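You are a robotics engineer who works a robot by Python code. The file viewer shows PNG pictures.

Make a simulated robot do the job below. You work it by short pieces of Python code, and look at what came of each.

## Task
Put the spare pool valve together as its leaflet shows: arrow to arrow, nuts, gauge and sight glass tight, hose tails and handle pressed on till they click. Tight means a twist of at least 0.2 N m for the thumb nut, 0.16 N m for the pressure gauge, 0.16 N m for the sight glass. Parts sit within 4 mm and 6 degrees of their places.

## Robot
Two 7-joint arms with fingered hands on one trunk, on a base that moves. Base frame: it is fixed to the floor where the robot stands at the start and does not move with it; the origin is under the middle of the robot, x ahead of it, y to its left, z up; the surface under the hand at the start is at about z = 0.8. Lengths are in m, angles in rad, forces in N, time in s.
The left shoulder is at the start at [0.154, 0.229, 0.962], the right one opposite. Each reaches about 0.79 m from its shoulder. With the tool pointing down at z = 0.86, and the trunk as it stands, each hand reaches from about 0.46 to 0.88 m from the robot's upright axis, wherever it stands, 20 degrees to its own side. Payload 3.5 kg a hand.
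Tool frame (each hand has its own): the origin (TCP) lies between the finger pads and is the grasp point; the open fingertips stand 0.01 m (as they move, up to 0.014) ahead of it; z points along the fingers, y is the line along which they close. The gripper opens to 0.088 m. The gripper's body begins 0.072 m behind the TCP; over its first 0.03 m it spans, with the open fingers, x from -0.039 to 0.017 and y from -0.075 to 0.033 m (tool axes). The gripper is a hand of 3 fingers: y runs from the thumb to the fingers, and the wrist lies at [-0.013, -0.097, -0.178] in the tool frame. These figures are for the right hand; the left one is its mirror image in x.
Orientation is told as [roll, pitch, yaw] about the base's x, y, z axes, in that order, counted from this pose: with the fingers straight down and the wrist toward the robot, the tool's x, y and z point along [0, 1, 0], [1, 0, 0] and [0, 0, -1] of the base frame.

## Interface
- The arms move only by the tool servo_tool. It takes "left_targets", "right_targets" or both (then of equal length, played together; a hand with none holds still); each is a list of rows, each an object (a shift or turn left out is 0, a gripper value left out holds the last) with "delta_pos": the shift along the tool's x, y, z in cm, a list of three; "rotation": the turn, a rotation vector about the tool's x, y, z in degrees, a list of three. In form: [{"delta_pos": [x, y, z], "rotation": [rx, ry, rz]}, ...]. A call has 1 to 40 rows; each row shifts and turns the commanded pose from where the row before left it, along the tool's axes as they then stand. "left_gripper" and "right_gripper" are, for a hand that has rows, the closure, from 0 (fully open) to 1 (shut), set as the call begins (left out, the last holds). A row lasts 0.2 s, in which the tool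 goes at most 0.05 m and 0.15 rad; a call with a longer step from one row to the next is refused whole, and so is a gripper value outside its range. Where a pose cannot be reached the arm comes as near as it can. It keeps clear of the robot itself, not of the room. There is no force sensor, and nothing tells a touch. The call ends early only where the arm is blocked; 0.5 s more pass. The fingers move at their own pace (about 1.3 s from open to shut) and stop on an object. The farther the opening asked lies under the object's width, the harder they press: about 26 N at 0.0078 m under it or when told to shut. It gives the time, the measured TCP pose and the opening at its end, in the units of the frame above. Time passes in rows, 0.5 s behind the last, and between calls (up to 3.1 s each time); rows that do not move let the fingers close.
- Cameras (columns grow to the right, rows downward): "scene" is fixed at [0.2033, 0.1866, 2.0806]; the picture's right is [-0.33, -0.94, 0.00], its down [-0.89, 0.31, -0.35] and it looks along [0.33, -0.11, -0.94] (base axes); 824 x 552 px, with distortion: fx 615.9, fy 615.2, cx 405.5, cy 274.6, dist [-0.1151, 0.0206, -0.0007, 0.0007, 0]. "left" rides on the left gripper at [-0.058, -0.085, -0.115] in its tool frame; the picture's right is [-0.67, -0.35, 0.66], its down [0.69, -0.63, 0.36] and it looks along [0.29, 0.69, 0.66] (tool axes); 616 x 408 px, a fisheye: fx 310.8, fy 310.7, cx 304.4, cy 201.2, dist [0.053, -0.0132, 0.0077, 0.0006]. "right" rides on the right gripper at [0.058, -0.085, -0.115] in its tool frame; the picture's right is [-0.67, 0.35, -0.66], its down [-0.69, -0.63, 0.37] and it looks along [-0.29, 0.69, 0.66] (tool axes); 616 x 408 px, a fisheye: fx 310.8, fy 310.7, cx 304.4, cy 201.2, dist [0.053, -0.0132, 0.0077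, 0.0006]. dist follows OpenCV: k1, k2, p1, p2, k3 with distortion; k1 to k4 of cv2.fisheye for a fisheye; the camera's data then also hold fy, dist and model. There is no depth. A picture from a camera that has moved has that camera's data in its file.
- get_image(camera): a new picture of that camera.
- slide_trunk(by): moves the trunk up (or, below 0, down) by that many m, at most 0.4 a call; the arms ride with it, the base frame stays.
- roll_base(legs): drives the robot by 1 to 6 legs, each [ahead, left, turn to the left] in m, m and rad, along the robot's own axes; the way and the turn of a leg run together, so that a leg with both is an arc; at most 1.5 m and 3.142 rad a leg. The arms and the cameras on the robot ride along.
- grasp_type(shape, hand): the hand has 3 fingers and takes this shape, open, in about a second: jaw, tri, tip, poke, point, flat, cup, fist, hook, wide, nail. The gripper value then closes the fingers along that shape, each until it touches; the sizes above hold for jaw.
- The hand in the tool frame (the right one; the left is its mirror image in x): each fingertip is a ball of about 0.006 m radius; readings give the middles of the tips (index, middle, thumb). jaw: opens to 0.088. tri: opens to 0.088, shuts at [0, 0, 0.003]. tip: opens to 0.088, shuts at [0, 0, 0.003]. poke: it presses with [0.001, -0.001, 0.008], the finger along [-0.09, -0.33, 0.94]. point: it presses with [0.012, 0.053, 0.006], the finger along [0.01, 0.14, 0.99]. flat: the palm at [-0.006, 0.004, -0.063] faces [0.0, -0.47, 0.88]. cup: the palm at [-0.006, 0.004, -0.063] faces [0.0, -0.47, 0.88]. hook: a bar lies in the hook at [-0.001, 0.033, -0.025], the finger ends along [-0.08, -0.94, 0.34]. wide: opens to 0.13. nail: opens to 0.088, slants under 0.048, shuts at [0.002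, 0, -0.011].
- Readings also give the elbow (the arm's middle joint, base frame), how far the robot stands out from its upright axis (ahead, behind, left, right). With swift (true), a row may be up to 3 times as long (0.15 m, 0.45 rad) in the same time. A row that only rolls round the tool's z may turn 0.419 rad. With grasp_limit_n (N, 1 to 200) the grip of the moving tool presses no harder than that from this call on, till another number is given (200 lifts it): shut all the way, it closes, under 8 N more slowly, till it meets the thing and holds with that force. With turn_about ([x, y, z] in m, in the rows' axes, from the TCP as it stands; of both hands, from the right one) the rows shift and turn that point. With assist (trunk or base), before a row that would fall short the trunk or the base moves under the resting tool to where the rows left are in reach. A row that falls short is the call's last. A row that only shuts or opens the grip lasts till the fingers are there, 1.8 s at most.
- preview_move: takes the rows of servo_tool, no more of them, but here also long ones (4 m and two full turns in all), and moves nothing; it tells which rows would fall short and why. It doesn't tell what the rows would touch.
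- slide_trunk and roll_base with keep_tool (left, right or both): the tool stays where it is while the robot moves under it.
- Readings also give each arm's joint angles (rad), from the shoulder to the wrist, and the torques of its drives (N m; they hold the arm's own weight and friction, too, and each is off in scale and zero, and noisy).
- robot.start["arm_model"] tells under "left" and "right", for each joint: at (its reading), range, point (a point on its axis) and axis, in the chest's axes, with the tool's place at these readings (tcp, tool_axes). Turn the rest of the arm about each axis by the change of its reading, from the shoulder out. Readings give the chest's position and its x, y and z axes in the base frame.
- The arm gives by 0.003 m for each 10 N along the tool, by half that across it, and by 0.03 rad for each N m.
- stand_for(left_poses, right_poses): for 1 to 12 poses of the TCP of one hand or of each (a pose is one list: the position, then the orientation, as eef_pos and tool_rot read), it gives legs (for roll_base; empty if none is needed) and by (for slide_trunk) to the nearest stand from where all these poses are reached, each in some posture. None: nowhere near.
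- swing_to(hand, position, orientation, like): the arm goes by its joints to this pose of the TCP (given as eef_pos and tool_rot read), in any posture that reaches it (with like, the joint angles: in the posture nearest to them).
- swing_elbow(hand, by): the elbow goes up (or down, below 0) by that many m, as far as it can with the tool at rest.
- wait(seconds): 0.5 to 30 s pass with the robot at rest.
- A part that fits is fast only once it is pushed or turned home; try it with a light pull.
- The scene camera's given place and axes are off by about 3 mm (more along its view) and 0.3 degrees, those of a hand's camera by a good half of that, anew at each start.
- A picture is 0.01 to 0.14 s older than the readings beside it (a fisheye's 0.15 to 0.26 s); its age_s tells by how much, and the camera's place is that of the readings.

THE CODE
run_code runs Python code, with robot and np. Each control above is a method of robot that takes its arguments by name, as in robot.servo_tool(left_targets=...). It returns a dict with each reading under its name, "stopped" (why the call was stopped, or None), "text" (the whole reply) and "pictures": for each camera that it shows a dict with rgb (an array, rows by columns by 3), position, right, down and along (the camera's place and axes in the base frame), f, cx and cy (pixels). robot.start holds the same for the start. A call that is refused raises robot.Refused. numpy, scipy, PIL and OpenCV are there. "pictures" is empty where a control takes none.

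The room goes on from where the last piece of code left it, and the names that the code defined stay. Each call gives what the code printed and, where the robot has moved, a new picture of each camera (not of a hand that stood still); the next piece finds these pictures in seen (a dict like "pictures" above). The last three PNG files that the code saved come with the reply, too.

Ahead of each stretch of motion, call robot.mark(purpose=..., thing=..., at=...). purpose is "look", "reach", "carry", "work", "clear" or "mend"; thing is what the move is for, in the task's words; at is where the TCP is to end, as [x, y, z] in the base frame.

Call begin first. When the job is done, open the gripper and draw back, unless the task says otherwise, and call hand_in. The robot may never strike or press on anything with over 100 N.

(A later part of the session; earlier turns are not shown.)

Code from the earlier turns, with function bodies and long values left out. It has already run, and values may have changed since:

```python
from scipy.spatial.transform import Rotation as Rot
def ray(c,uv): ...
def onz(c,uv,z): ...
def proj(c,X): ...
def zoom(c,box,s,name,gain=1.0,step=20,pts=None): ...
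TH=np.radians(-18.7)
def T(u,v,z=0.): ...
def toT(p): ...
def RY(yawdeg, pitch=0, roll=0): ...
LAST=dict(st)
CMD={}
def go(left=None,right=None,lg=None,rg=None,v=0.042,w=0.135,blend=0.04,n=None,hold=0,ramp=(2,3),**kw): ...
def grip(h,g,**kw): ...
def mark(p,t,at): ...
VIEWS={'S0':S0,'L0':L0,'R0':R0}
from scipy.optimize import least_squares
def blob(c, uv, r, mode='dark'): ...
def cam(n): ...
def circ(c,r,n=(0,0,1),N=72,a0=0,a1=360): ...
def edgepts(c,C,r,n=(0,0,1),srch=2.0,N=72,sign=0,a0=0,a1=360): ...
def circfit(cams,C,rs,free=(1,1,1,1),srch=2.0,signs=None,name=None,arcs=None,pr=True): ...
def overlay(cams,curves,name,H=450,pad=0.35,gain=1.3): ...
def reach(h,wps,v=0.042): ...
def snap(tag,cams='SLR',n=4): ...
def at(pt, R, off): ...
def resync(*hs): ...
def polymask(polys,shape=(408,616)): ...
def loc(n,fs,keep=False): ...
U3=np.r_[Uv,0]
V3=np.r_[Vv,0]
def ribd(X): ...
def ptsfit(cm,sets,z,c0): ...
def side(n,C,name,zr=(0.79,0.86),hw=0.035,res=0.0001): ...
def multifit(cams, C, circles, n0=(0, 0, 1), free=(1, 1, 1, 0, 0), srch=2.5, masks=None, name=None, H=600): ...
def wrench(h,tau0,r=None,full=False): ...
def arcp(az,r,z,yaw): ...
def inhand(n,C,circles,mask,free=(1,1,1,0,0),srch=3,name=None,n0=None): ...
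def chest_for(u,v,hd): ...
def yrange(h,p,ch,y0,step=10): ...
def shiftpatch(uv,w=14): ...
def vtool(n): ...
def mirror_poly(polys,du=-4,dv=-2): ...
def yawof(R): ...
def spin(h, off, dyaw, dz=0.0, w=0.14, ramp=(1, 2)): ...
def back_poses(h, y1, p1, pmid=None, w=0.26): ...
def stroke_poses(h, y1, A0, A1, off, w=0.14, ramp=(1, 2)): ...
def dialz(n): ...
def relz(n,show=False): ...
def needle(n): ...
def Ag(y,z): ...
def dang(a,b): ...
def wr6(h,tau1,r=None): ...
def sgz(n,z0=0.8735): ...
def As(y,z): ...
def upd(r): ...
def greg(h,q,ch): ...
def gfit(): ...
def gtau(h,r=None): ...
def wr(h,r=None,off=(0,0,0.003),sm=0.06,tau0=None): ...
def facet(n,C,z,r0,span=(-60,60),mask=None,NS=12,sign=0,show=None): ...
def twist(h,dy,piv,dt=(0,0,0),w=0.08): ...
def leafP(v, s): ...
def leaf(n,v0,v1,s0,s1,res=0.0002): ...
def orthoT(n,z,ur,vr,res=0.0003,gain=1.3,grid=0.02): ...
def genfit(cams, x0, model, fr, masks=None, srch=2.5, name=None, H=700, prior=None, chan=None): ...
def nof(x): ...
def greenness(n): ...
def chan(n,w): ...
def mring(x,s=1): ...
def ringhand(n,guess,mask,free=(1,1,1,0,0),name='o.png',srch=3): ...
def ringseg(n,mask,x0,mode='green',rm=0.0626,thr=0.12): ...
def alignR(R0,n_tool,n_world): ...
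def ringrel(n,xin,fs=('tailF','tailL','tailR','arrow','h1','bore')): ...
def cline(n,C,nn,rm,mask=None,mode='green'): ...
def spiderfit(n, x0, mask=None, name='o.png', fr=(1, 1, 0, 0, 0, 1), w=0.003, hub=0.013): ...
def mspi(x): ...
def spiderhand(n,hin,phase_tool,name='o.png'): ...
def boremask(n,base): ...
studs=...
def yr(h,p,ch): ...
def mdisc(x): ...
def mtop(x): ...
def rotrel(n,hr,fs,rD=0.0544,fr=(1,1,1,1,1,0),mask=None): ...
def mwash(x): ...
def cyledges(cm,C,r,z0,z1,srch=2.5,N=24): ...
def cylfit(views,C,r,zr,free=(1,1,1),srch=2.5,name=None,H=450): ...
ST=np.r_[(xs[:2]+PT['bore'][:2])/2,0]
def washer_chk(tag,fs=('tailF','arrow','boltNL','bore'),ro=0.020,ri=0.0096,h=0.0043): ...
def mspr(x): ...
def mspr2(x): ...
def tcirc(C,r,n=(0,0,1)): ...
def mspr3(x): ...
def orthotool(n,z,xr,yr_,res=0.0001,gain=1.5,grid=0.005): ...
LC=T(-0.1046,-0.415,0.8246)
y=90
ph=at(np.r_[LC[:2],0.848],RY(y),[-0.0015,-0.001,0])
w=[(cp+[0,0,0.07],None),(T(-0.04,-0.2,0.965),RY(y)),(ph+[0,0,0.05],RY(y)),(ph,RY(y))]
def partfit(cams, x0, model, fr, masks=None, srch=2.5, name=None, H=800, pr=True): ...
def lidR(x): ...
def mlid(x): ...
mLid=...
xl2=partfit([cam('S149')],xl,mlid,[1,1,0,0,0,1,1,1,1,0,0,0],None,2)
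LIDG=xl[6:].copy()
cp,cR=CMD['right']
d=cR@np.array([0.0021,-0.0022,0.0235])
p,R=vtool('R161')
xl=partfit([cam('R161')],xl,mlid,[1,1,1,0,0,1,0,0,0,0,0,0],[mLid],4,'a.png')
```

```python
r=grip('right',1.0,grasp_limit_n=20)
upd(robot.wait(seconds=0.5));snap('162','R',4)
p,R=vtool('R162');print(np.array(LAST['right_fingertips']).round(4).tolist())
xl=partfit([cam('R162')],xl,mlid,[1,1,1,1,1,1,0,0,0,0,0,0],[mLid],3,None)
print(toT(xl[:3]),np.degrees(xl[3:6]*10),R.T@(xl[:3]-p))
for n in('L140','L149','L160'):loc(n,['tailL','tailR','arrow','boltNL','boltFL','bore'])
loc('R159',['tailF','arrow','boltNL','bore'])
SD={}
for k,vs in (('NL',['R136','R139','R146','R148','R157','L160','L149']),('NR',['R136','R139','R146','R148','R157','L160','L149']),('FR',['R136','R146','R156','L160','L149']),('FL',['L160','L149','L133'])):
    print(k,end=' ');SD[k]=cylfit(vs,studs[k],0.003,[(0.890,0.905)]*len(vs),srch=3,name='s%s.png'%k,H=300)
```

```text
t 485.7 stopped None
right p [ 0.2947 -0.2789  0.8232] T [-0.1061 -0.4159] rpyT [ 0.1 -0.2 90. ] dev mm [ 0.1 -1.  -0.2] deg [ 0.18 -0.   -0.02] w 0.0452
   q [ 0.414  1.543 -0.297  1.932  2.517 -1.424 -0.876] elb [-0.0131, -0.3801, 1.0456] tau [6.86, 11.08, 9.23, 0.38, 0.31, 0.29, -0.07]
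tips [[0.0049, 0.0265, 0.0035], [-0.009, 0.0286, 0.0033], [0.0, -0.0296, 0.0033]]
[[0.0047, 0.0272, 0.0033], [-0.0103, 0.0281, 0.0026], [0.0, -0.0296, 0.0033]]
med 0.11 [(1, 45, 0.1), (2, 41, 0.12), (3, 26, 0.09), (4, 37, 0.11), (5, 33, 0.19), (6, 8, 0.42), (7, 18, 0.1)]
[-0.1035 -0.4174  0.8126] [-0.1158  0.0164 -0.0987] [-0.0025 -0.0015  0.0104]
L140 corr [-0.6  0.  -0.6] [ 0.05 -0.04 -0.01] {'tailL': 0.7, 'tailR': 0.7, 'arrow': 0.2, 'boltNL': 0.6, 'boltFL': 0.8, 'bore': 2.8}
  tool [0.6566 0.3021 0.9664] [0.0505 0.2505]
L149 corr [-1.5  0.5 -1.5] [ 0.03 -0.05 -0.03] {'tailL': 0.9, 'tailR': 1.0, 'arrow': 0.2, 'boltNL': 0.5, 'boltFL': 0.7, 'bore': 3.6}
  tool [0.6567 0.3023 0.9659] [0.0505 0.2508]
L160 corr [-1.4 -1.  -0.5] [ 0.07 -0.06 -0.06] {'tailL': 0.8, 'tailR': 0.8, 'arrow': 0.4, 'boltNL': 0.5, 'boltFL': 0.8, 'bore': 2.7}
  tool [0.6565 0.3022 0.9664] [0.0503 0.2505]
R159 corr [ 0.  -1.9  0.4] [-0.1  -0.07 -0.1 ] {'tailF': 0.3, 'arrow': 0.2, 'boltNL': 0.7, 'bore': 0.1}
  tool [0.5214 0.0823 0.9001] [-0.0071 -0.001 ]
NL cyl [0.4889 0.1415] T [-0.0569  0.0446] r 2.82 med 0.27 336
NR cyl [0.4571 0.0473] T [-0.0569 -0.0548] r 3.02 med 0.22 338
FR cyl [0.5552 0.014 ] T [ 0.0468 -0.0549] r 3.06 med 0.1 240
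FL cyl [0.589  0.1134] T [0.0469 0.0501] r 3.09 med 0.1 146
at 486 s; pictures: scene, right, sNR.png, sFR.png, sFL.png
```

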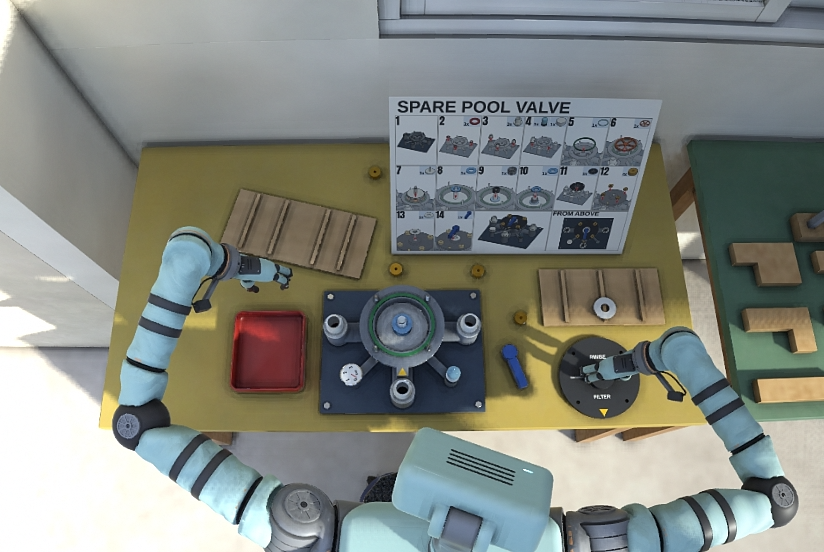

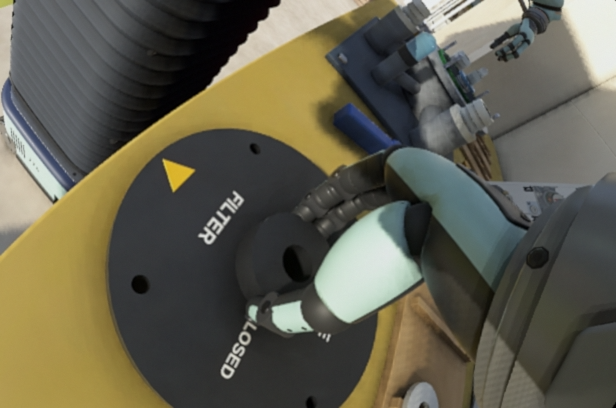

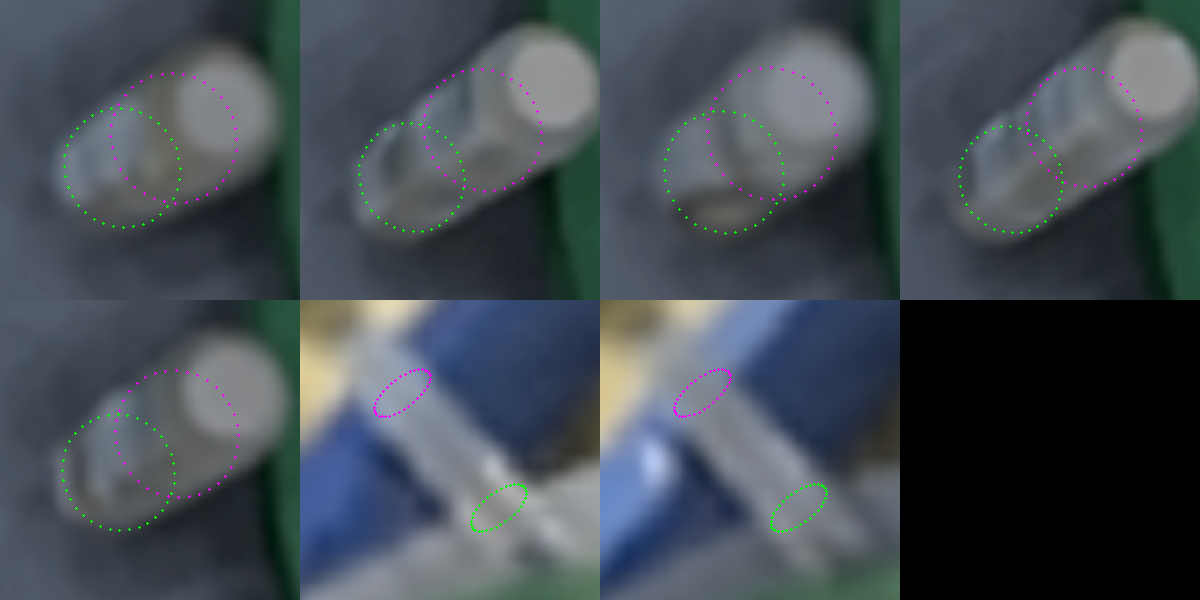

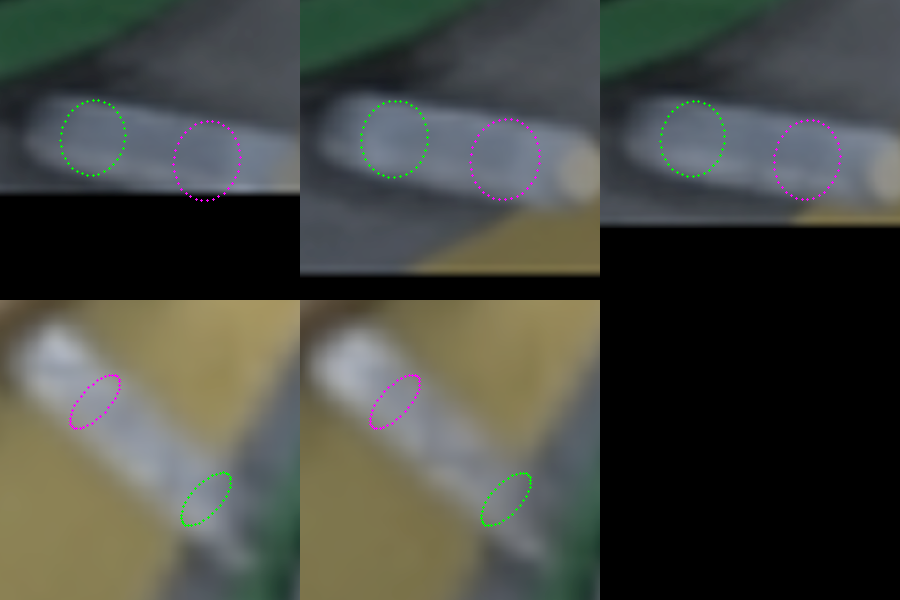

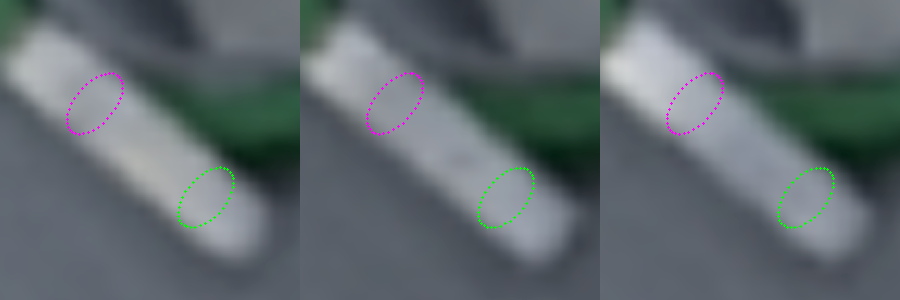

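```python
for n in('L133','L140','L149','L160'):loc(n,['tailL','tailR','arrow','boltNL','boltFL'])
ANG={'FL':45,'NL':135,'NR':225,'FR':315}
def studpos(x,k):a=np.radians(ANG[k])+TH+x[2]*10;return np.r_[x[:2]+x[3]*np.array([np.cos(a),np.sin(a)]),0]
def patfit(vs,x0,fr=(1,1,1,1),zr=(0.889,0.908),pr=True):
    x=np.array(x0,float);fr=np.array(fr,bool)
    for it in range(3):
        E=[]
        for n,ks in vs.items():
            cm=cam(n)
            for k in ks:
                for e,sg in cyledges(cm,studpos(x,k),0.003,zr[0],zr[1],2 if it==0 else 1.4):
                    e=e[(e[:,1]>3)&(e[:,1]<404)]
                    if len(e):E.append((np.array(cm['position']),ray(cm,e),sg,k,n,np.linalg.norm(studpos(x,k)+[0,0,0.9]-cm['position'])/cm['f']))
        def res(y,split=False):
            z=x.copy();z[fr]=y;o=[]
            for p_,d,sg,k,n,px in E:
                dd=d[:,:2]/np.linalg.norm(d[:,:2],axis=1,keepdims=True);q=studpos(z,k)[:2]-p_[:2];o.append((-(dd[:,0]*q[1]-dd[:,1]*q[0])-sg*0.00305)/px)
            return o if split else np.concatenate(o)
        s=least_squares(res,x[fr],x_scale=1e-3,loss='cauchy',f_scale=0.35);x[fr]=s.x
    if pr:
        print('pattern T',toT(np.r_[x[:2],0])[:2],'yaw %.2f'%np.degrees(x[2]*10),'r %.2f'%(x[3]*1e3),'med',np.median(np.abs(s.fun)).round(2))
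        D={}
        for e_,o in zip(E,res(s.x,True)):D.setdefault((e_[4],e_[3]),[]).append(np.median(o)*e_[5]*1e3)
        print({k:round(float(np.mean(v)),2) for k,v in D.items()})
    return x
vsR={n:['NL','NR','FR'] for n in('R136','R146','R156','R137','R147')};vsR.update({n:['NL','NR'] for n in('R139','R148','R158')})
vsL={n:['FL','NL','FR','NR'] for n in('L133','L140','L149','L160')}
x0=np.r_[ST[:2],0,0.0733]
xp=patfit({**vsR,**vsL},x0);xpR=patfit(vsR,x0,(1,1,1,0));xpL=patfit(vsL,x0,(1,1,1,0))
# stud tops
for n in('R139','R148','R158'):
    x=circfit([cam(n)],studpos(xp,'NR')+[0,0,0.9135],[0.0022],free=(0,0,1,1),srch=2.5,signs=[-1])
```

```text
L133 corr [ 0.1  0.3 -0.7] [ 0.01 -0.04  0.04] {'tailL': 0.5, 'tailR': 0.2, 'arrow': 0.1, 'boltNL': 0.6, 'boltFL': 0.6}
  tool [0.6573 0.303  0.967 ] [0.0509 0.2516]
L140 corr [-0.6 -0.  -0.9] [ 0.05 -0.08  0.01] {'tailL': 0.4, 'tailR': 0.4, 'arrow': 0.1, 'boltNL': 0.7, 'boltFL': 1.0}
  tool [0.6566 0.3022 0.9668] [0.0505 0.2506]
L149 corr [-1.7  0.5 -1.9] [ 0.04 -0.09 -0.02] {'tailL': 0.5, 'tailR': 0.6, 'arrow': 0.2, 'boltNL': 0.5, 'boltFL': 1.0}
  tool [0.6568 0.3024 0.9663] [0.0505 0.2509]
L160 corr [-1.6 -1.  -0.9] [ 0.09 -0.09 -0.02] {'tailL': 0.5, 'tailR': 0.4, 'arrow': 0.3, 'boltNL': 0.5, 'boltFL': 1.1}
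  tool [0.6565 0.3023 0.9669] [0.0503 0.2506]
pattern T [-0.0048 -0.0028] yaw -0.17 r 73.37 med 0.25
{('R136', 'NL'): -0.02, ('R136', 'NR'): -0.11, ('R136', 'FR'): -0.06, ('R146', 'NL'): 0.04, ('R146', 'NR'): 0.12, ('R146', 'FR'): -0.01, ('R156', 'NL'): 0.06, ('R156', 'NR'): 0.1, ('R156', 'FR'): -0.01, ('R137', 'NL'): 0.2, ('R137', 'NR'): 0.3, ('R137', 'FR'): -0.12, ('R147', 'NL'): 0.22, ('R147', 'NR'): -0.13, ('R147', 'FR'): 0.15, ('R139', 'NL'): 0.05, ('R139', 'NR'): -0.14, ('R148', 'NL'): 0.2, ('R148', 'NR'): 0.01, ('R158', 'NL'): 0.4, ('R158', 'NR'): 0.19, ('L133', 'FL'): 0.13, ('L133', 'NL'): 0.55, ('L133', 'FR'): 0.11, ('L133', 'NR'): 0.35, ('L140', 'FL'): 0.07, ('L140', 'NL'): 0.52, ('L140', 'FR'): -0.06, ('L140', 'NR'): 0.23, ('L149', 'FL'): -0.04, ('L149', 'NL'): 0.48, ('L149', 'FR'): -0.19, ('L149', 'NR'): 0.26, ('L160', 'FL'): -0.04, ('L160', 'NL'): 0.45, ('L160', 'FR'): -0.13, ('L160', 'NR'): 0.13}
pattern T [-0.005 -0.003] yaw -0.14 r 73.30 med 0.26
{('R136', 'NL'): -0.1, ('R136', 'NR'): -0.15, ('R136', 'FR'): -0.05, ('R146', 'NL'): -0.03, ('R146', 'NR'): 0.09, ('R146', 'FR'): -0.01, ('R156', 'NL'): -0.08, ('R156', 'NR'): 0.06, ('R156', 'FR'): -0.03, ('R137', 'NL'): 0.04, ('R137', 'NR'): 0.27, ('R137', 'FR'): -0.13, ('R147', 'NL'): 0.11, ('R147', 'NR'): -0.15, ('R147', 'FR'): 0.18, ('R139', 'NL'): -0.04, ('R139', 'NR'): -0.18, ('R148', 'NL'): 0.1, ('R148', 'NR'): -0.04, ('R158', 'NL'): 0.3, ('R158', 'NR'): 0.17}
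pattern T [-0.0046 -0.0037] yaw -0.28 r 73.30 med 0.15
{('L133', 'FL'): 0.05, ('L133', 'NL'): 0.05, ('L133', 'FR'): 0.13, ('L133', 'NR'): 0.07, ('L140', 'FL'): 0.02, ('L140', 'NL'): 0.03, ('L140', 'FR'): -0.07, ('L140', 'NR'): 0.04, ('L149', 'FL'): -0.14, ('L149', 'NL'): 0.0, ('L149', 'FR'): -0.1, ('L149', 'NR'): 0.01, ('L160', 'FL'): -0.06, ('L160', 'NL'): -0.1, ('L160', 'FR'): -0.1, ('L160', 'NR'): -0.12}
c [0.4572 0.0475 0.9161] T [-0.0568 -0.0546] r [2.] med 0.12 66
c [0.4572 0.0475 0.9162] T [-0.0568 -0.0546] r [2.2] med 0.2 68
c [0.4572 0.0475 0.9161] T [-0.0568 -0.0546] r [2.1] med 0.33 61
at 486 s; pictures: none, as the robot has not moved
```

```python
SC=np.r_[T(-0.0049,-0.0028)[:2],0];SYAW=-0.17;xp=np.r_[SC[:2],np.radians(SYAW)/10,0.07335]
p,R=vtool('R162');ol=R.T@(xl[:3]-p);Rl=R.T@lidR(xl)   # lid in the tool frame
def lid_target(z):
    Rw=Rot.from_euler('z',TH+np.radians(SYAW)).as_matrix()@Rl.T
    return np.r_[SC[:2],z]-Rw@ol,Rw
resync('right');cp,cR=CMD['right']
ph,Rh=lid_target(0.952)
w=[(cp+[0,0,0.15],None),(ph+[0,0,0.018]-0.15*V3-0.03*U3,Rh),(ph+[0,0,0.016],Rh),(ph,Rh)]
reach('right',w)
mark('carry','lid',ph)
r=go(right=w,blend=0.04,v=0.035,ramp=(4,3))
upd(robot.wait(seconds=0.5));snap('163','SLR',4)
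print(np.array(LAST['right_fingertips']).round(4).tolist())
zoom(VIEWS['L163'],(250,0,430,130),6,'c.png',1.6)
```

```text
every row is in reach
t 491.4 stopped None
right p [0.5173 0.0841 0.9602] T [-0.0116 -0.0007] rpyT [ 0.1 -0.1 90. ] dev mm [-3.8  2.  -2.2] deg [-0.16  0.01  0.11] w 0.04
   q [ 1.649  0.532 -0.915  1.59   2.077 -1.513  0.182] elb [0.32, -0.2225, 1.051] tau [16.93, 3.89, 10.59, 0.31, 0.17, 0.52, -0.05]
[[0.0054, 0.0257, 0.0025], [-0.0096, 0.0273, 0.0041], [-0.0009, -0.0299, 0.0022]]
at 492 s; pictures: scene, right, c.png
```

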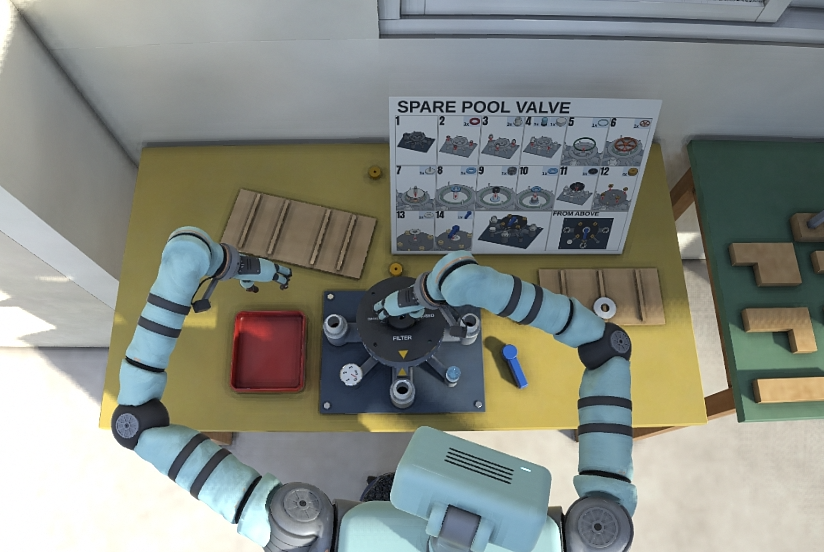

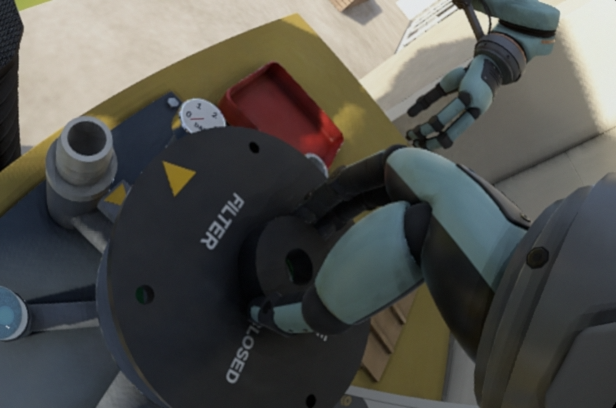

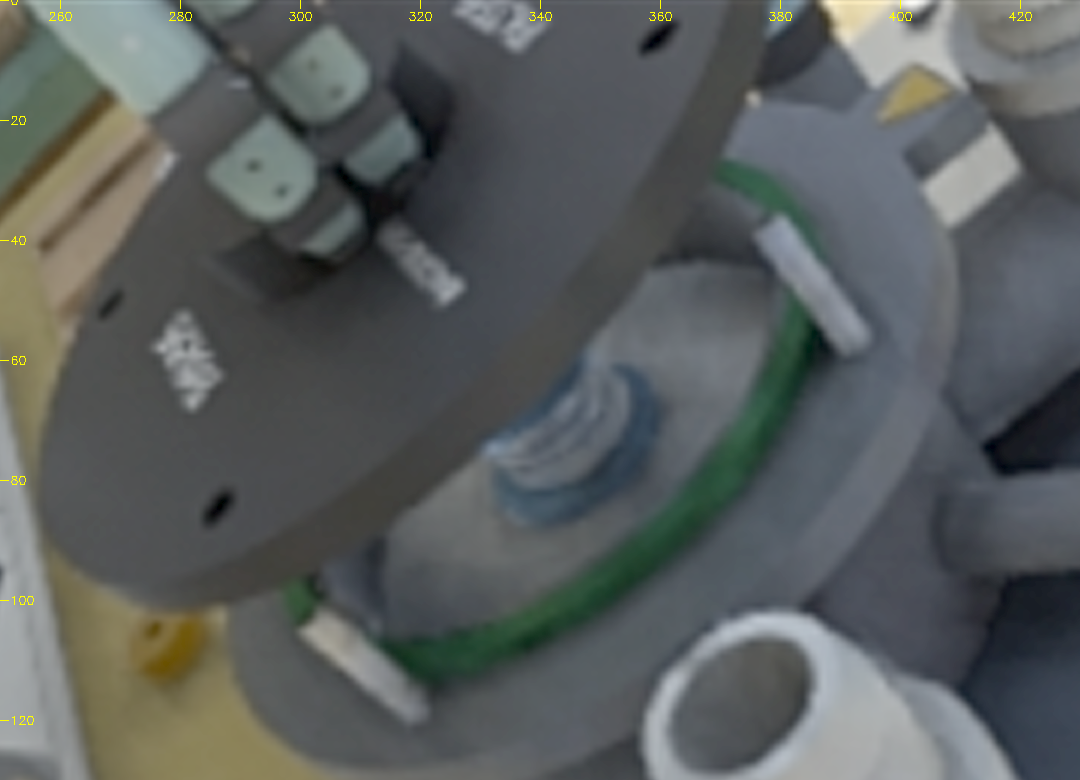

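```python
p,R=loc('R163',['tailF','boltNL'])
loc('L163',['tailL','arrow','boltNL','boltFL'])
print(patfit({'L163':['FL','NL']},xp,(1,1,0,0)))
def lid_from_tool(p,R):
    Rw=R@Rl;M=Rw@Rot.from_euler('z',-TH).as_matrix();yaw=np.arctan2(M[1,0]-M[0,1],M[0,0]+M[1,1]);rv=Rot.from_matrix(Rw@Rot.from_euler('z',-TH-yaw).as_matrix()).as_rotvec()
    return np.r_[p+R@ol,rv[:2]/10,yaw/10,LIDG]
def lidpr(x):
    n=lidR(x)[:,2];print('  lid T',toT(x[:3]),'n(u,v) deg',np.degrees([n@U3,n@V3]).round(2),'yaw %.2f'%np.degrees(x[5]*10))
x0=lid_from_tool(p,R);lidpr(x0)
mLid2=polymask([[(245,300),(275,290),(298,288),(310,278),(312,260),(326,236),(305,230),(292,212),(310,190),(400,140),(616,140),(616,408),(480,408),(350,330),(280,342),(246,335)]])
def mlid_r(x):
    o=mlid(x);return [(c_,n,r_,(0 if i in(4,) else sg),a0,a1) for i,(c_,n,r_,sg,a0,a1) in enumerate(o)]
xl=partfit([cam('R163')],x0,mlid_r,[1,1,1,1,1,1,0,0,0,0,0,0],[mLid2],7)
xl=partfit([cam('R163')],xl,mlid_r,[1,1,1,1,1,1,0,0,0,0,0,0],[mLid2],3,'a.png');lidpr(xl)
overlay([cam('L163'),cam('S163')],[circ(C,r_,n,72 if r_>0.02 else 12) for C,n,r_,*_ in mlid(xl)],'b.png',650,0.03,1.6)
```

```text
R163 corr [ 0.8 -1.1  1.3] [-0.15  0.03 -0.  ] {'tailF': 0.2, 'boltNL': 0.7}
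  tool [0.5183 0.085  0.9599] [-0.011   0.0005]
L163 corr [-0.7 -0.7  0.6] [ 0.04 -0.    0.08] {'tailL': 0.7, 'arrow': 0.1, 'boltNL': 0.7, 'boltFL': 0.4}
  tool [0.6571 0.3027 0.9656] [0.0508 0.2512]
pattern T [-0.0046 -0.0042] yaw -0.17 r 73.35 med 0.14
{('L163', 'FL'): -0.06, ('L163', 'NL'): 0.01}
[ 0.5228  0.0785 -0.0003  0.0733]
  lid T [-0.0085 -0.001   0.9495] n(u,v) deg [-0.02  0.36] yaw -0.09
med 0.2 [(1, 45, 0.29), (2, 45, 0.21), (3, 30, 0.1), (4, 36, 0.13), (5, 26, 0.2), (7, 14, 0.14)]
med 0.2 [(1, 45, 0.21), (2, 45, 0.2), (3, 30, 0.17), (4, 36, 0.18), (5, 26, 0.19), (7, 14, 0.14)]
  lid T [-0.0075 -0.0016  0.9487] n(u,v) deg [4.06 0.43] yaw 2.51
at 492 s; pictures: a.png, b.png
```

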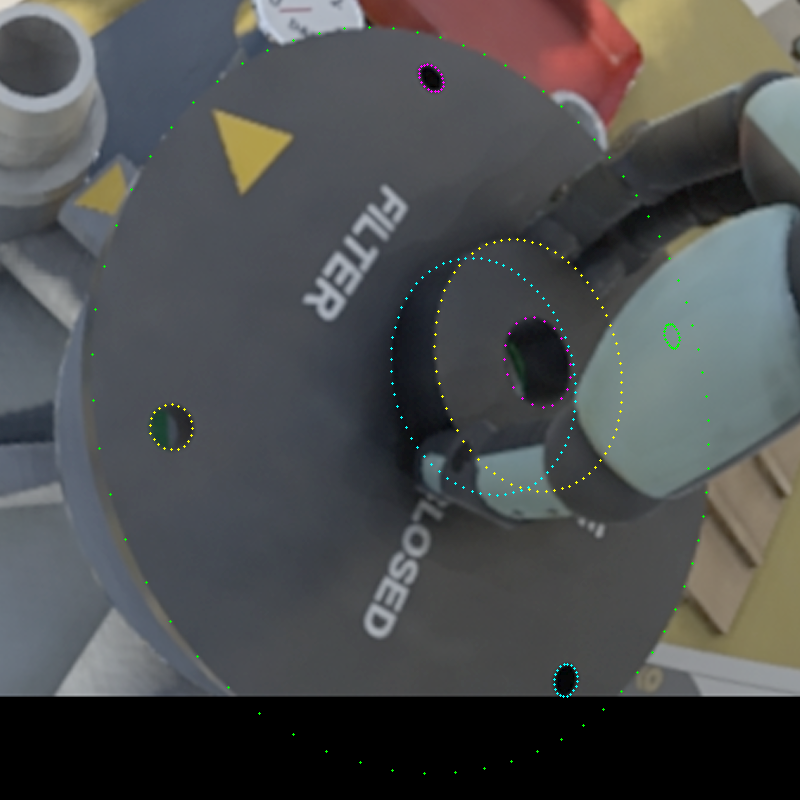

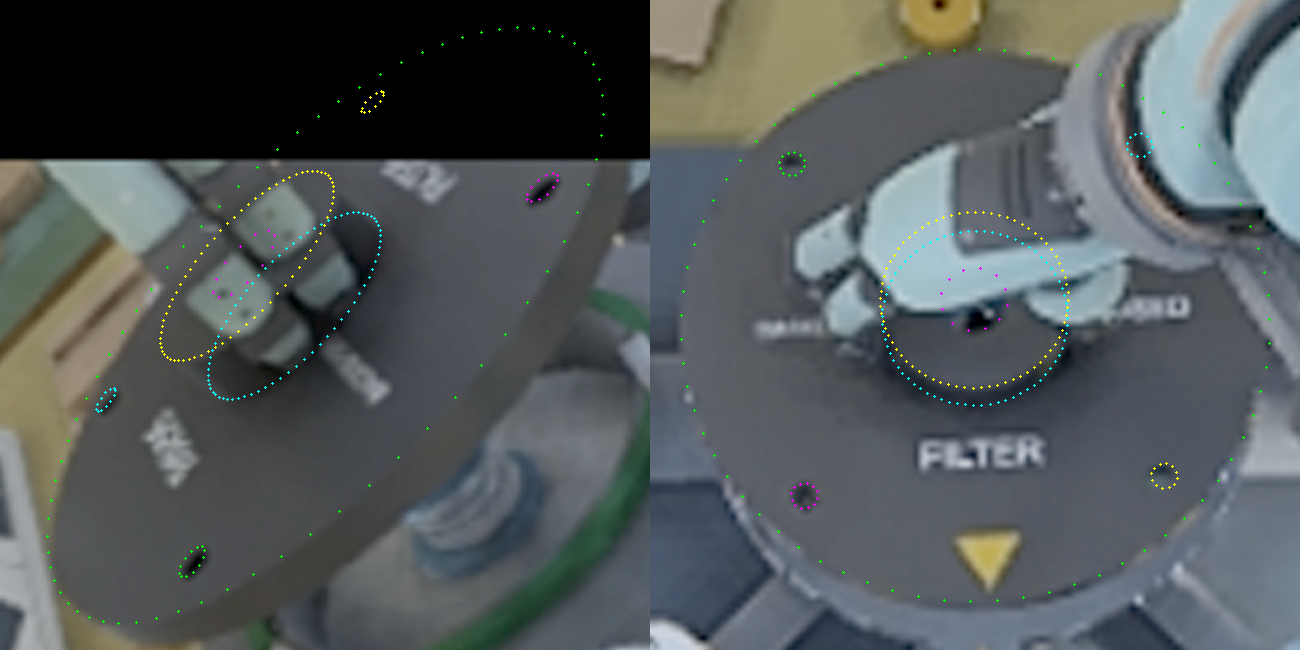

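```python
def lid_in_hand(n,x):
    p,R=vtool(n);o=R.T@(x[:3]-p);Rr=R.T@lidR(x);print('  in hand',o,np.degrees(Rot.from_matrix(Rr@Rl0.T).as_rotvec()).round(2));return o,Rr
Rl0=Rl.copy()
ol,Rl=lid_in_hand('R163',xl)
upd(robot.wait(seconds=0.5));snap('164','R',4);print(np.array(LAST['right_fingertips']).round(4).tolist(),LAST['right_gripper_width'] if 'right_gripper_width' in LAST else [k for k in LAST if 'right' in k])
p,R=loc('R164',['tailF','boltNL'])
xl=partfit([cam('R164')],xl,mlid_r,[1,1,1,1,1,1,0,0,0,0,0,0],[mLid2],3,None);lidpr(xl)
ol,Rl=lid_in_hand('R164',xl)
```

```text
in hand [-0.0035 -0.0021  0.0112] [-0.01  4.1  -2.59]
[[0.0054, 0.0257, 0.0025], [-0.0096, 0.0273, 0.0041], [-0.0009, -0.0299, 0.0022]] ['right_eef_pos', 'right_tool_rot', 'right_grip_width', 'right_shape', 'right_fingertips', 'right_joint angles', 'right_joint torques', 'right_elbow', "right joints allow a turn about the tool's z of"]
R164 corr [ 0.6 -1.2  1.4] [-0.14  0.02 -0.01] {'tailF': 0.2, 'boltNL': 0.6}
  tool [0.5182 0.0851 0.9598] [-0.011   0.0006]
med 0.2 [(1, 45, 0.2), (2, 45, 0.27), (3, 30, 0.11), (4, 36, 0.14), (5, 25, 0.19), (7, 13, 0.1)]
  lid T [-0.0075 -0.0015  0.9486] n(u,v) deg [4.03 0.42] yaw 2.53
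  in hand [-0.0035 -0.002   0.0112] [-0.03  4.05 -2.61]
at 492 s; pictures: scene
```

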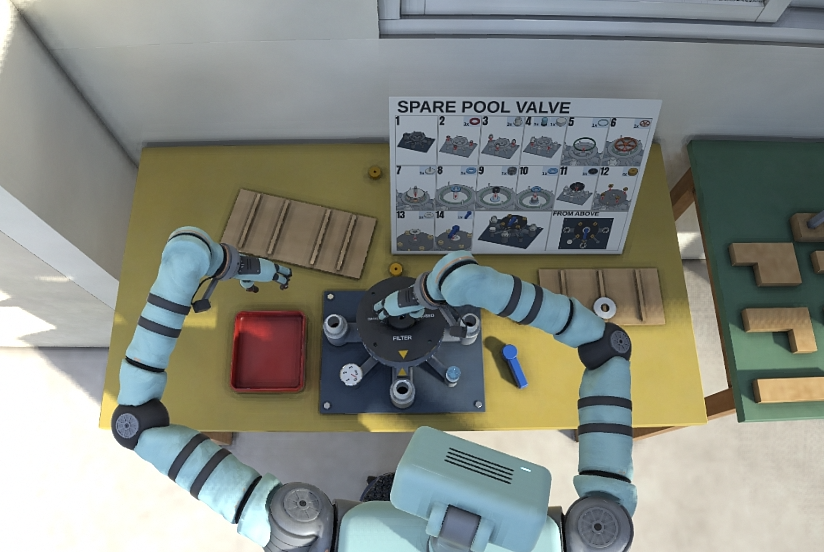

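```python
def mlid_b(x):
    C=x[:3];n=lidR(x)[:,2];return [(C-x[12]*n,n,x[8],0,-60,60)]
xb=partfit([cam('L163')],np.r_[xl,0.010],mlid_b,[0]*12+[1],None,3);print('thick',xb[12])
def lid_move(z,p,R,v=0.008,w=0.04,first=0.3):
    pt,Rt=lid_target(z);resync('right');cp,cR=CMD['right']
    dR=R.T@Rt;dp=R.T@(pt-p);print('move tool',(dp*1e3).round(1),np.degrees(Rot.from_matrix(dR).as_rotvec()).round(2))
    d=cR@dp;mark('carry','lid',cp+d)
    return go(right=[(cp+d*[1,1,first],cR@dR),(cp+d,cR@dR)],v=v,w=w,blend=0.003)
r=lid_move(0.9325,p,R,first=0.1)
upd(robot.wait(seconds=0.5));snap('165','SLR',4)
p,R=loc('R165',['tailF','boltNL']);loc('L165',['tailL','arrow','boltNL','boltFL'])
xl=partfit([cam('R165')],lid_from_tool(p,R),mlid_r,[1,1,1,1,1,1,0,0,0,0,0,0],[mLid2],3,'a.png');lidpr(xl)
ol,Rl=lid_in_hand('R165',xl)
zoom(VIEWS['L165'],(250,0,430,130),6,'c.png',1.6)
```

```text
med 0.24 [(0, 33, 0.24)]
thick 0.01052609132160931
move tool [-2.  -1.1 16.4] [-0.33 -4.03  2.71]
t 494.2 stopped None
right p [0.5185 0.0811 0.9449] T [-0.0095 -0.0031] rpyT [-3.7 -0.5 87.3] dev mm [-0.5 -1.   1. ] deg [ 0.16  0.15 -0.03] w 0.04
   q [ 1.613  0.552 -0.93   1.667  1.939 -1.454  0.223] elb [0.3137, -0.2286, 1.0405] tau [16.09, 4.34, 11.03, 0.59, 0.01, 0.56, -0.08]
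R165 corr [ 0.6 -1.8  1.6] [-0.11 -0.02 -0.02] {'tailF': 0.2, 'boltNL': 0.5}
  tool [0.5203 0.0823 0.9441] [-0.0082 -0.0014]
L165 corr [-0.7 -0.7  0.5] [ 0.03 -0.01  0.07] {'tailL': 0.6, 'arrow': 0.1, 'boltNL': 0.8, 'boltFL': 0.4}
  tool [0.6571 0.3027 0.9656] [0.0507 0.2512]
med 0.18 [(1, 45, 0.24), (2, 38, 0.2), (3, 30, 0.05), (4, 34, 0.16), (5, 31, 0.19), (7, 15, 0.28)]
  lid T [-0.0041 -0.0036  0.933 ] n(u,v) deg [0.56 0.04] yaw -0.35
  in hand [-0.0035 -0.002   0.0113] [ 0.01  4.43 -2.51]
at 495 s; pictures: scene, right, a.png, c.png
```

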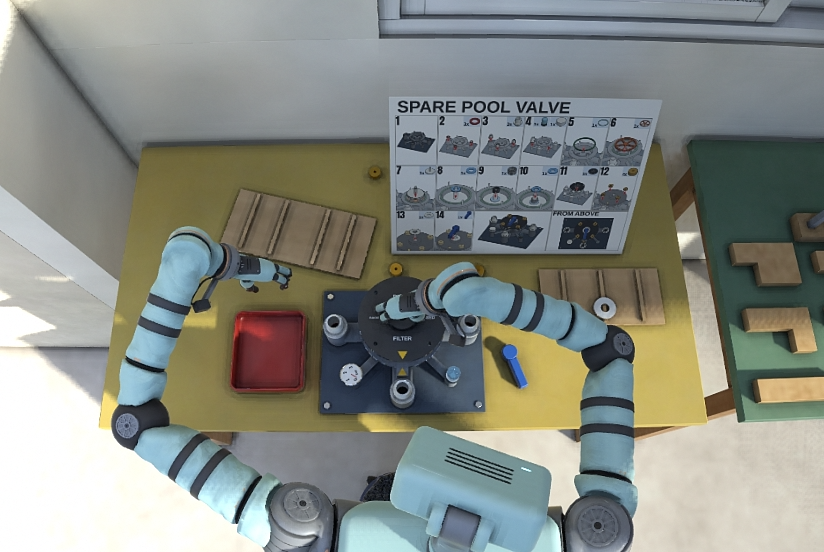

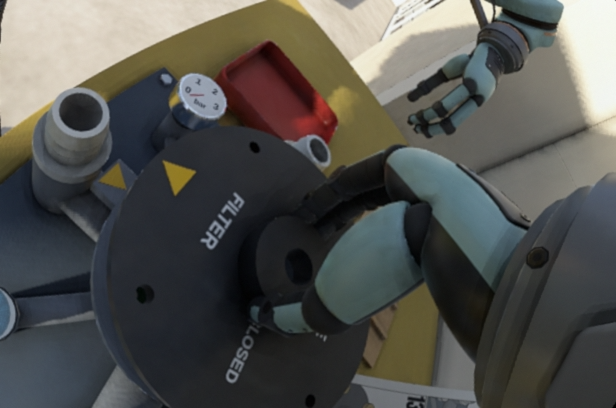

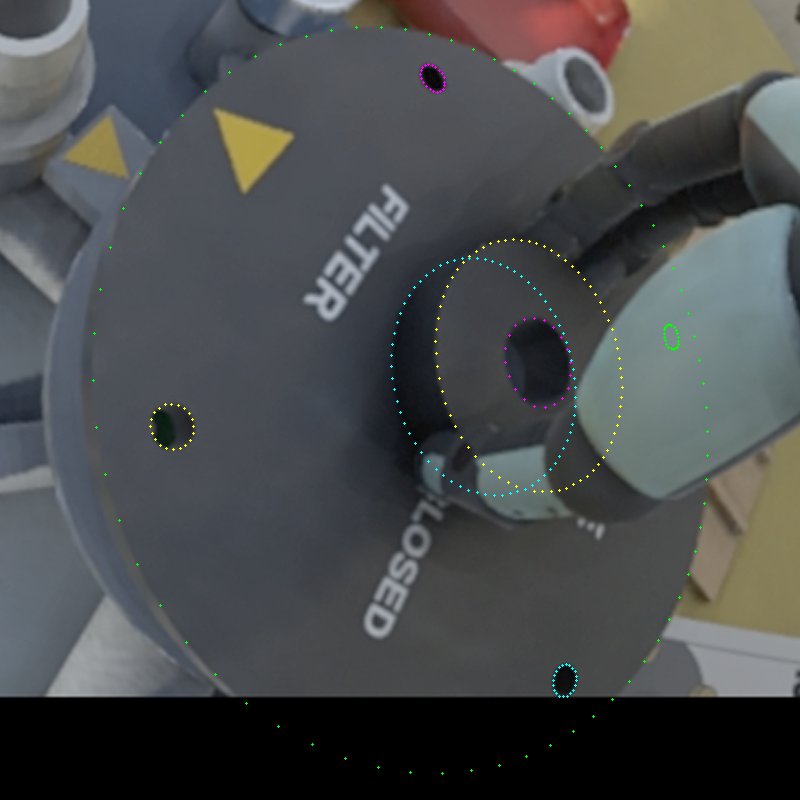

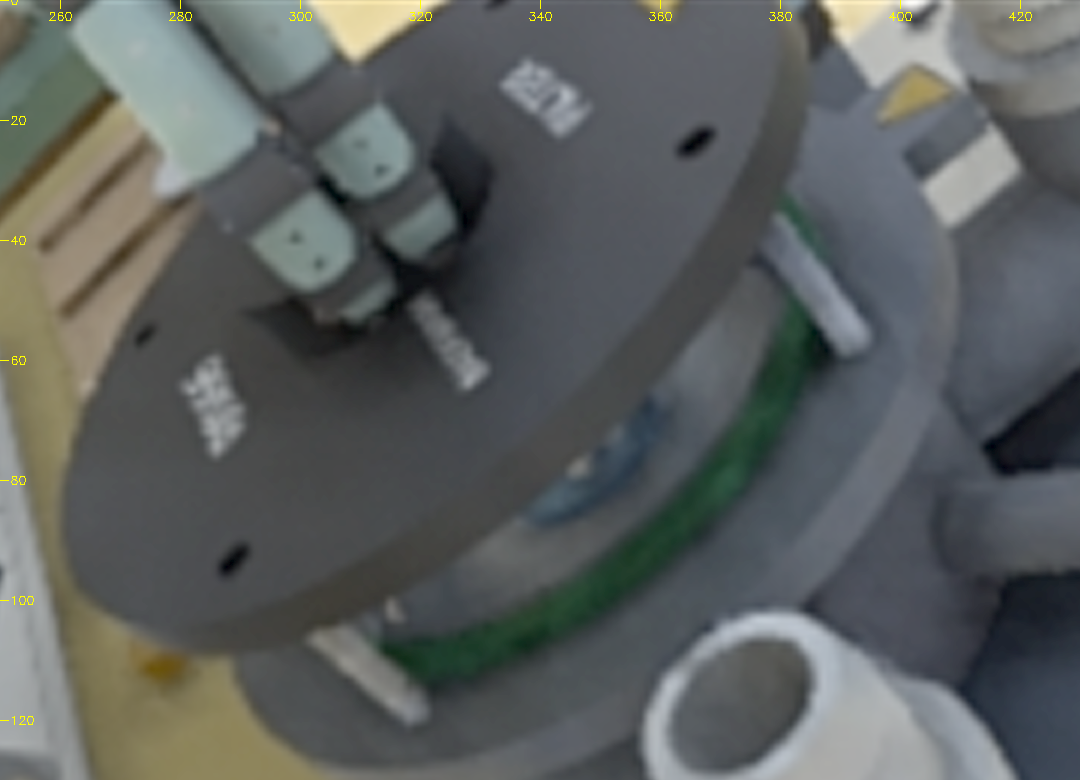

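```python
p,R=loc('R165',['tailF','boltNL','tailL','arrow'])
xl=partfit([cam('R165')],lid_from_tool(p,R),mlid_r,[1,1,1,1,1,1,0,0,0,0,0,0],[mLid2],3,None);lidpr(xl)
def lat_check(n,ks):
    cm=cam(n);cp_=np.array(cm['position']);Rw=lidR(xl)
    for k in ks:
        a=np.radians(ANG[k]);H_=xl[:3]+Rw@np.array([np.cos(a),np.sin(a),0])*0.0733
        px=np.linalg.norm(H_-cp_)/cm['f'];uv=blob(cm,proj(cm,H_),0.004/px,'dark');d=ray(cm,np.array([uv]))[0];dd=d[:2]/np.linalg.norm(d[:2]);l=np.array([-dd[1],dd[0]])
        S_=studpos(xp,k);E=cyledges(cm,S_,0.003,0.889,0.906,2);o=[]
        for e,sg in E:
            d2=ray(cm,e)[:,:2];d2/=np.linalg.norm(d2,axis=1,keepdims=True);o.append(np.median(d2@l)*np.linalg.norm(S_[:2]-cp_[:2]))
        print(k,'stud minus hole, across the view mm %.2f'%(np.mean(o)*1e3),'dir(u,v)',np.array([l@U3[:2],l@V3[:2]]).round(2),'hole seen at',toT(onz(cm,np.array([uv]),H_[2])),'model',toT(H_))
lat_check('L165',['FL','NL'])
xs2=partfit([cam('S165')],xl,mlid_r,[1,1,0,0,0,1,0,0,0,0,0,0],None,2);lidpr(xs2)
```

```text
R165 corr [ 1.3 -1.6  0.9] [-0.12 -0.01 -0.02] {'tailF': 0.1, 'boltNL': 0.7, 'tailL': 0.2, 'arrow': 0.2}
  tool [0.5204 0.0818 0.945 ] [-0.0079 -0.0018]
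med 0.16 [(1, 45, 0.2), (2, 39, 0.23), (3, 30, 0.08), (4, 34, 0.18), (5, 31, 0.2), (7, 15, 0.17)]
  lid T [-0.0038 -0.004   0.934 ] n(u,v) deg [0.53 0.01] yaw -0.37
FL stud minus hole, across the view mm -0.70 dir(u,v) [0.97 0.24] hole seen at [0.0477 0.05   0.9335] model [0.0484 0.0475 0.9335]
NL stud minus hole, across the view mm -1.11 dir(u,v) [ 0.99 -0.12] hole seen at [-0.0548  0.0506  0.9344] model [-0.0553  0.0481  0.9344]
med 0.24 [(0, 42, 0.1), (1, 45, 0.1), (2, 45, 0.67), (3, 10, 0.44), (4, 62, 0.2), (5, 20, 0.24), (6, 19, 0.69), (7, 23, 0.19)]
  lid T [-0.0044 -0.0037  0.934 ] n(u,v) deg [0.53 0.01] yaw -0.47
at 495 s; pictures: none, as the robot has not moved
```

```python
ol,Rl=lid_in_hand('R165',xl)
tau0=np.array(LAST['right_joint torques']);w0=wr('right')
p_=p+0.0003*V3
r=lid_move(0.922,p_,R,v=0.003,first=0.25)
upd(robot.wait(seconds=0.5));snap('166','SLR',4);wr('right')
p,R=loc('R166',['tailF','boltNL','tailL','arrow']);loc('L166',['tailL','arrow','boltNL','boltFL'])
xl=partfit([cam('R166')],lid_from_tool(p,R),mlid_r,[1,1,1,1,1,1,0,0,0,0,0,0],[mLid2],3,'a.png');lidpr(xl)
_=lid_in_hand('R166',xl)
zoom(VIEWS['L166'],(250,0,430,130),6,'c.png',1.6)
```

```text
in hand [-0.0035 -0.002   0.0113] [-0.02  4.4  -2.5 ]
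  F [-0.  -0.5  4. ] Ftool [-0.4 -0.4 -4. ] M [-0.01  0.    0.02] sdMz 0.06 chi2 [1.4]
move tool [ 2.1  0.8 11.9] [-0.05 -0.52 -0.2 ]
t 496.2 stopped None
right p [0.5182 0.0819 0.9339] T [-0.01   -0.0024] rpyT [-4.5 -0.4 87.7] dev mm [ 0.  -0.   1.3] deg [-0.16 -0.24  0.28] w 0.04
   q [ 1.592  0.548 -0.937  1.682  1.904 -1.44   0.211] elb [0.3115, -0.2271, 1.0368] tau [17.05, 3.24, 10.55, 0.53, -0.04, 0.54, -0.03]
  F [ 0.  -0.8  4.1] Ftool [-0.7 -0.7 -4. ] M [0.01 0.01 0.06] sdMz 0.06 chi2 [1.3]
R166 corr [ 0.6 -1.8  1.2] [-0.13  0.   -0.04] {'tailF': 0.1, 'boltNL': 0.7, 'tailL': 0.1, 'arrow': 0.2}
  tool [0.5189 0.0833 0.9336] [-0.0098 -0.0009]
L166 corr [-0.7 -0.7  0.5] [ 0.03 -0.01  0.08] {'tailL': 0.5, 'arrow': 0.1, 'boltNL': 0.7, 'boltFL': 0.4}
  tool [0.6572 0.3027 0.9656] [0.0508 0.2513]
med 0.19 [(1, 45, 0.15), (2, 33, 0.39), (3, 30, 0.11), (4, 33, 0.21), (5, 30, 0.2), (7, 18, 0.19)]
  lid T [-0.0056 -0.0032  0.9227] n(u,v) deg [-0.2   0.03] yaw 0.17
  in hand [-0.0034 -0.0021  0.0112] [-0.13  4.51 -2.5 ]
at 497 s; pictures: scene, right, a.png, c.png
```

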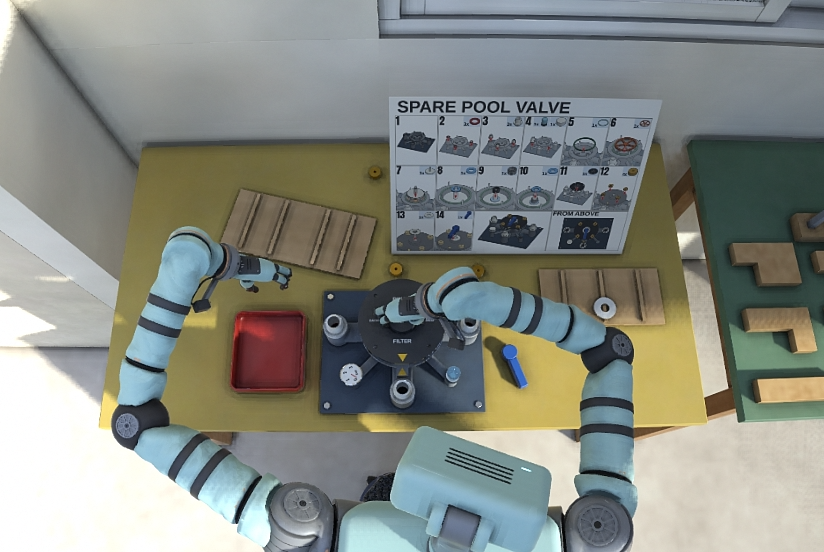

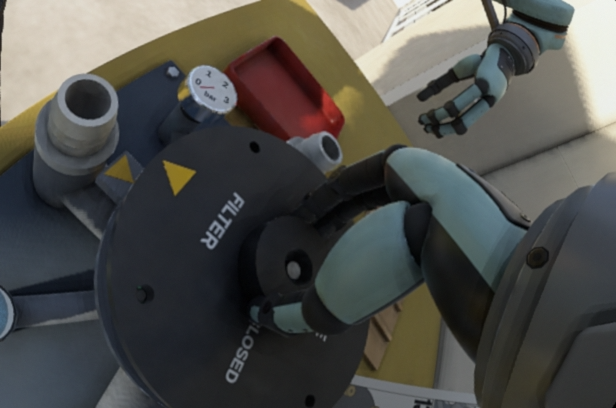

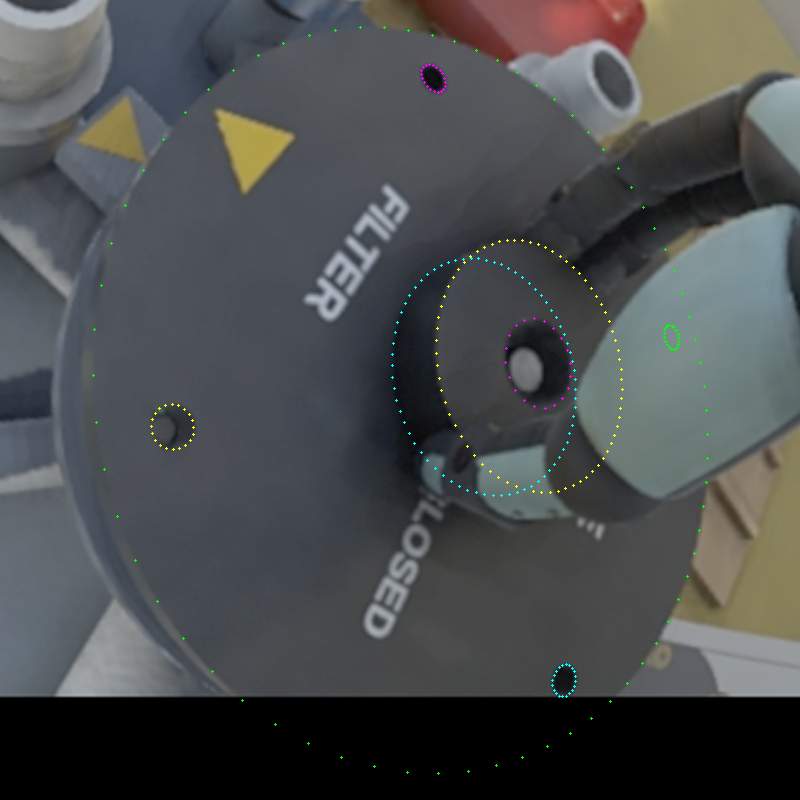

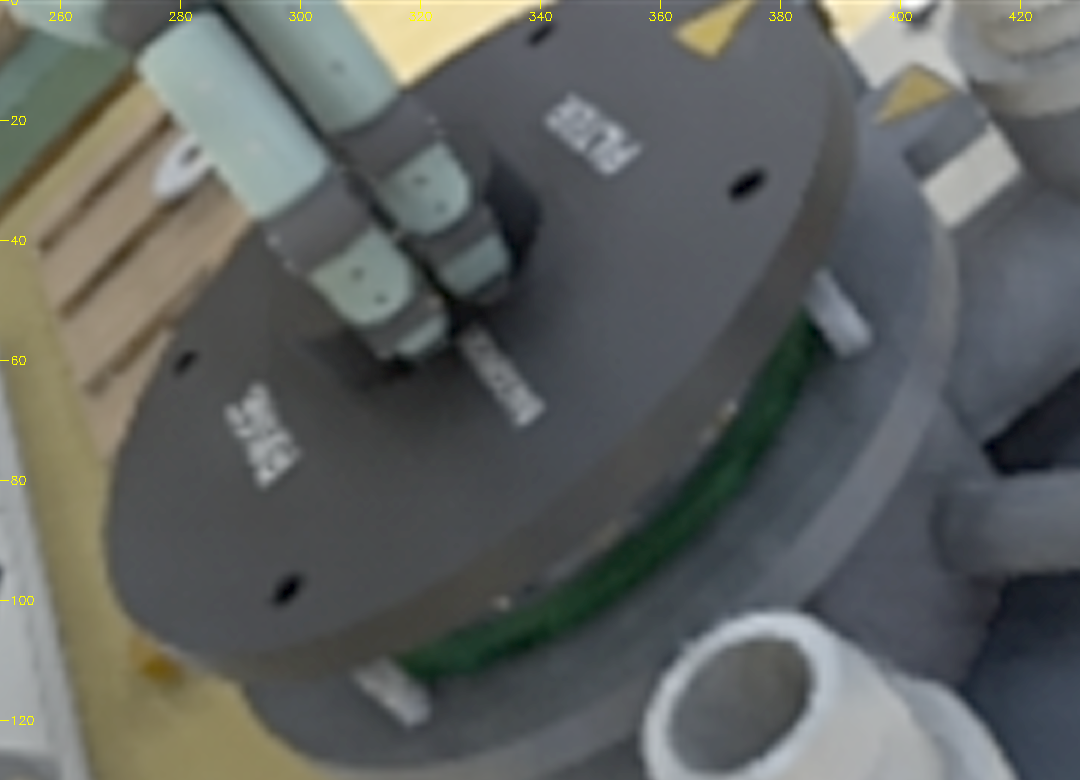

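```python
ol,Rl=lid_in_hand('R166',xl)
r=lid_move(0.8985,p,R,v=0.005,first=0.3)
upd(robot.wait(seconds=0.5));snap('167','SLR',4);wr('right')
p,R=loc('R167',['tailF','boltNL','tailL','arrow'])
xl=partfit([cam('R167')],lid_from_tool(p,R),mlid_r,[1,1,1,1,1,1,0,0,0,0,0,0],[mLid2],3,'a.png');lidpr(xl)
_=lid_in_hand('R167',xl)
zoom(VIEWS['L167'],(250,0,430,130),6,'c.png',1.6)
```

```text
in hand [-0.0034 -0.0021  0.0112] [-0.13  4.51 -2.5 ]
move tool [ 1.2  0.4 24.2] [-0.    0.2   0.34]
t 498.4 stopped None
right p [0.5194 0.0853 0.91  ] T [-0.01    0.0012] rpyT [-4.5 -0.3 87.3] dev mm [0.5 2.7 0.9] deg [-0.09 -0.05 -0.08] w 0.04
   q [ 1.524  0.517 -0.939  1.677  1.833 -1.428  0.199] elb [0.3105, -0.2238, 1.0174] tau [16.46, 3.93, 10.06, 1.22, 0.1, 0.47, 0.0]
  F [ 0.1 -0.5  2.8] Ftool [-0.5 -0.4 -2.8] M [ 0.01  0.01 -0.01] sdMz 0.06 chi2 [1.2]
R167 corr [-0.  -1.7 -0.6] [-0.14 -0.1  -0.04] {'tailF': 0.2, 'boltNL': 0.8, 'tailL': 0.2, 'arrow': 0.2}
  tool [0.5207 0.0849 0.9105] [-0.0086  0.0012]
med 0.32 [(1, 11, 0.29), (2, 9, 0.55), (3, 16, 0.41), (4, 27, 0.21), (5, 2, 0.55), (6, 2, 0.91), (7, 16, 0.2)]
  lid T [-0.0048 -0.0022  0.9001] n(u,v) deg [0.27 0.29] yaw -0.08
  in hand [-0.0032 -0.0032  0.0107] [ 0.01  4.9  -2.72]
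at 499 s; pictures: scene, right, a.png, c.png
```

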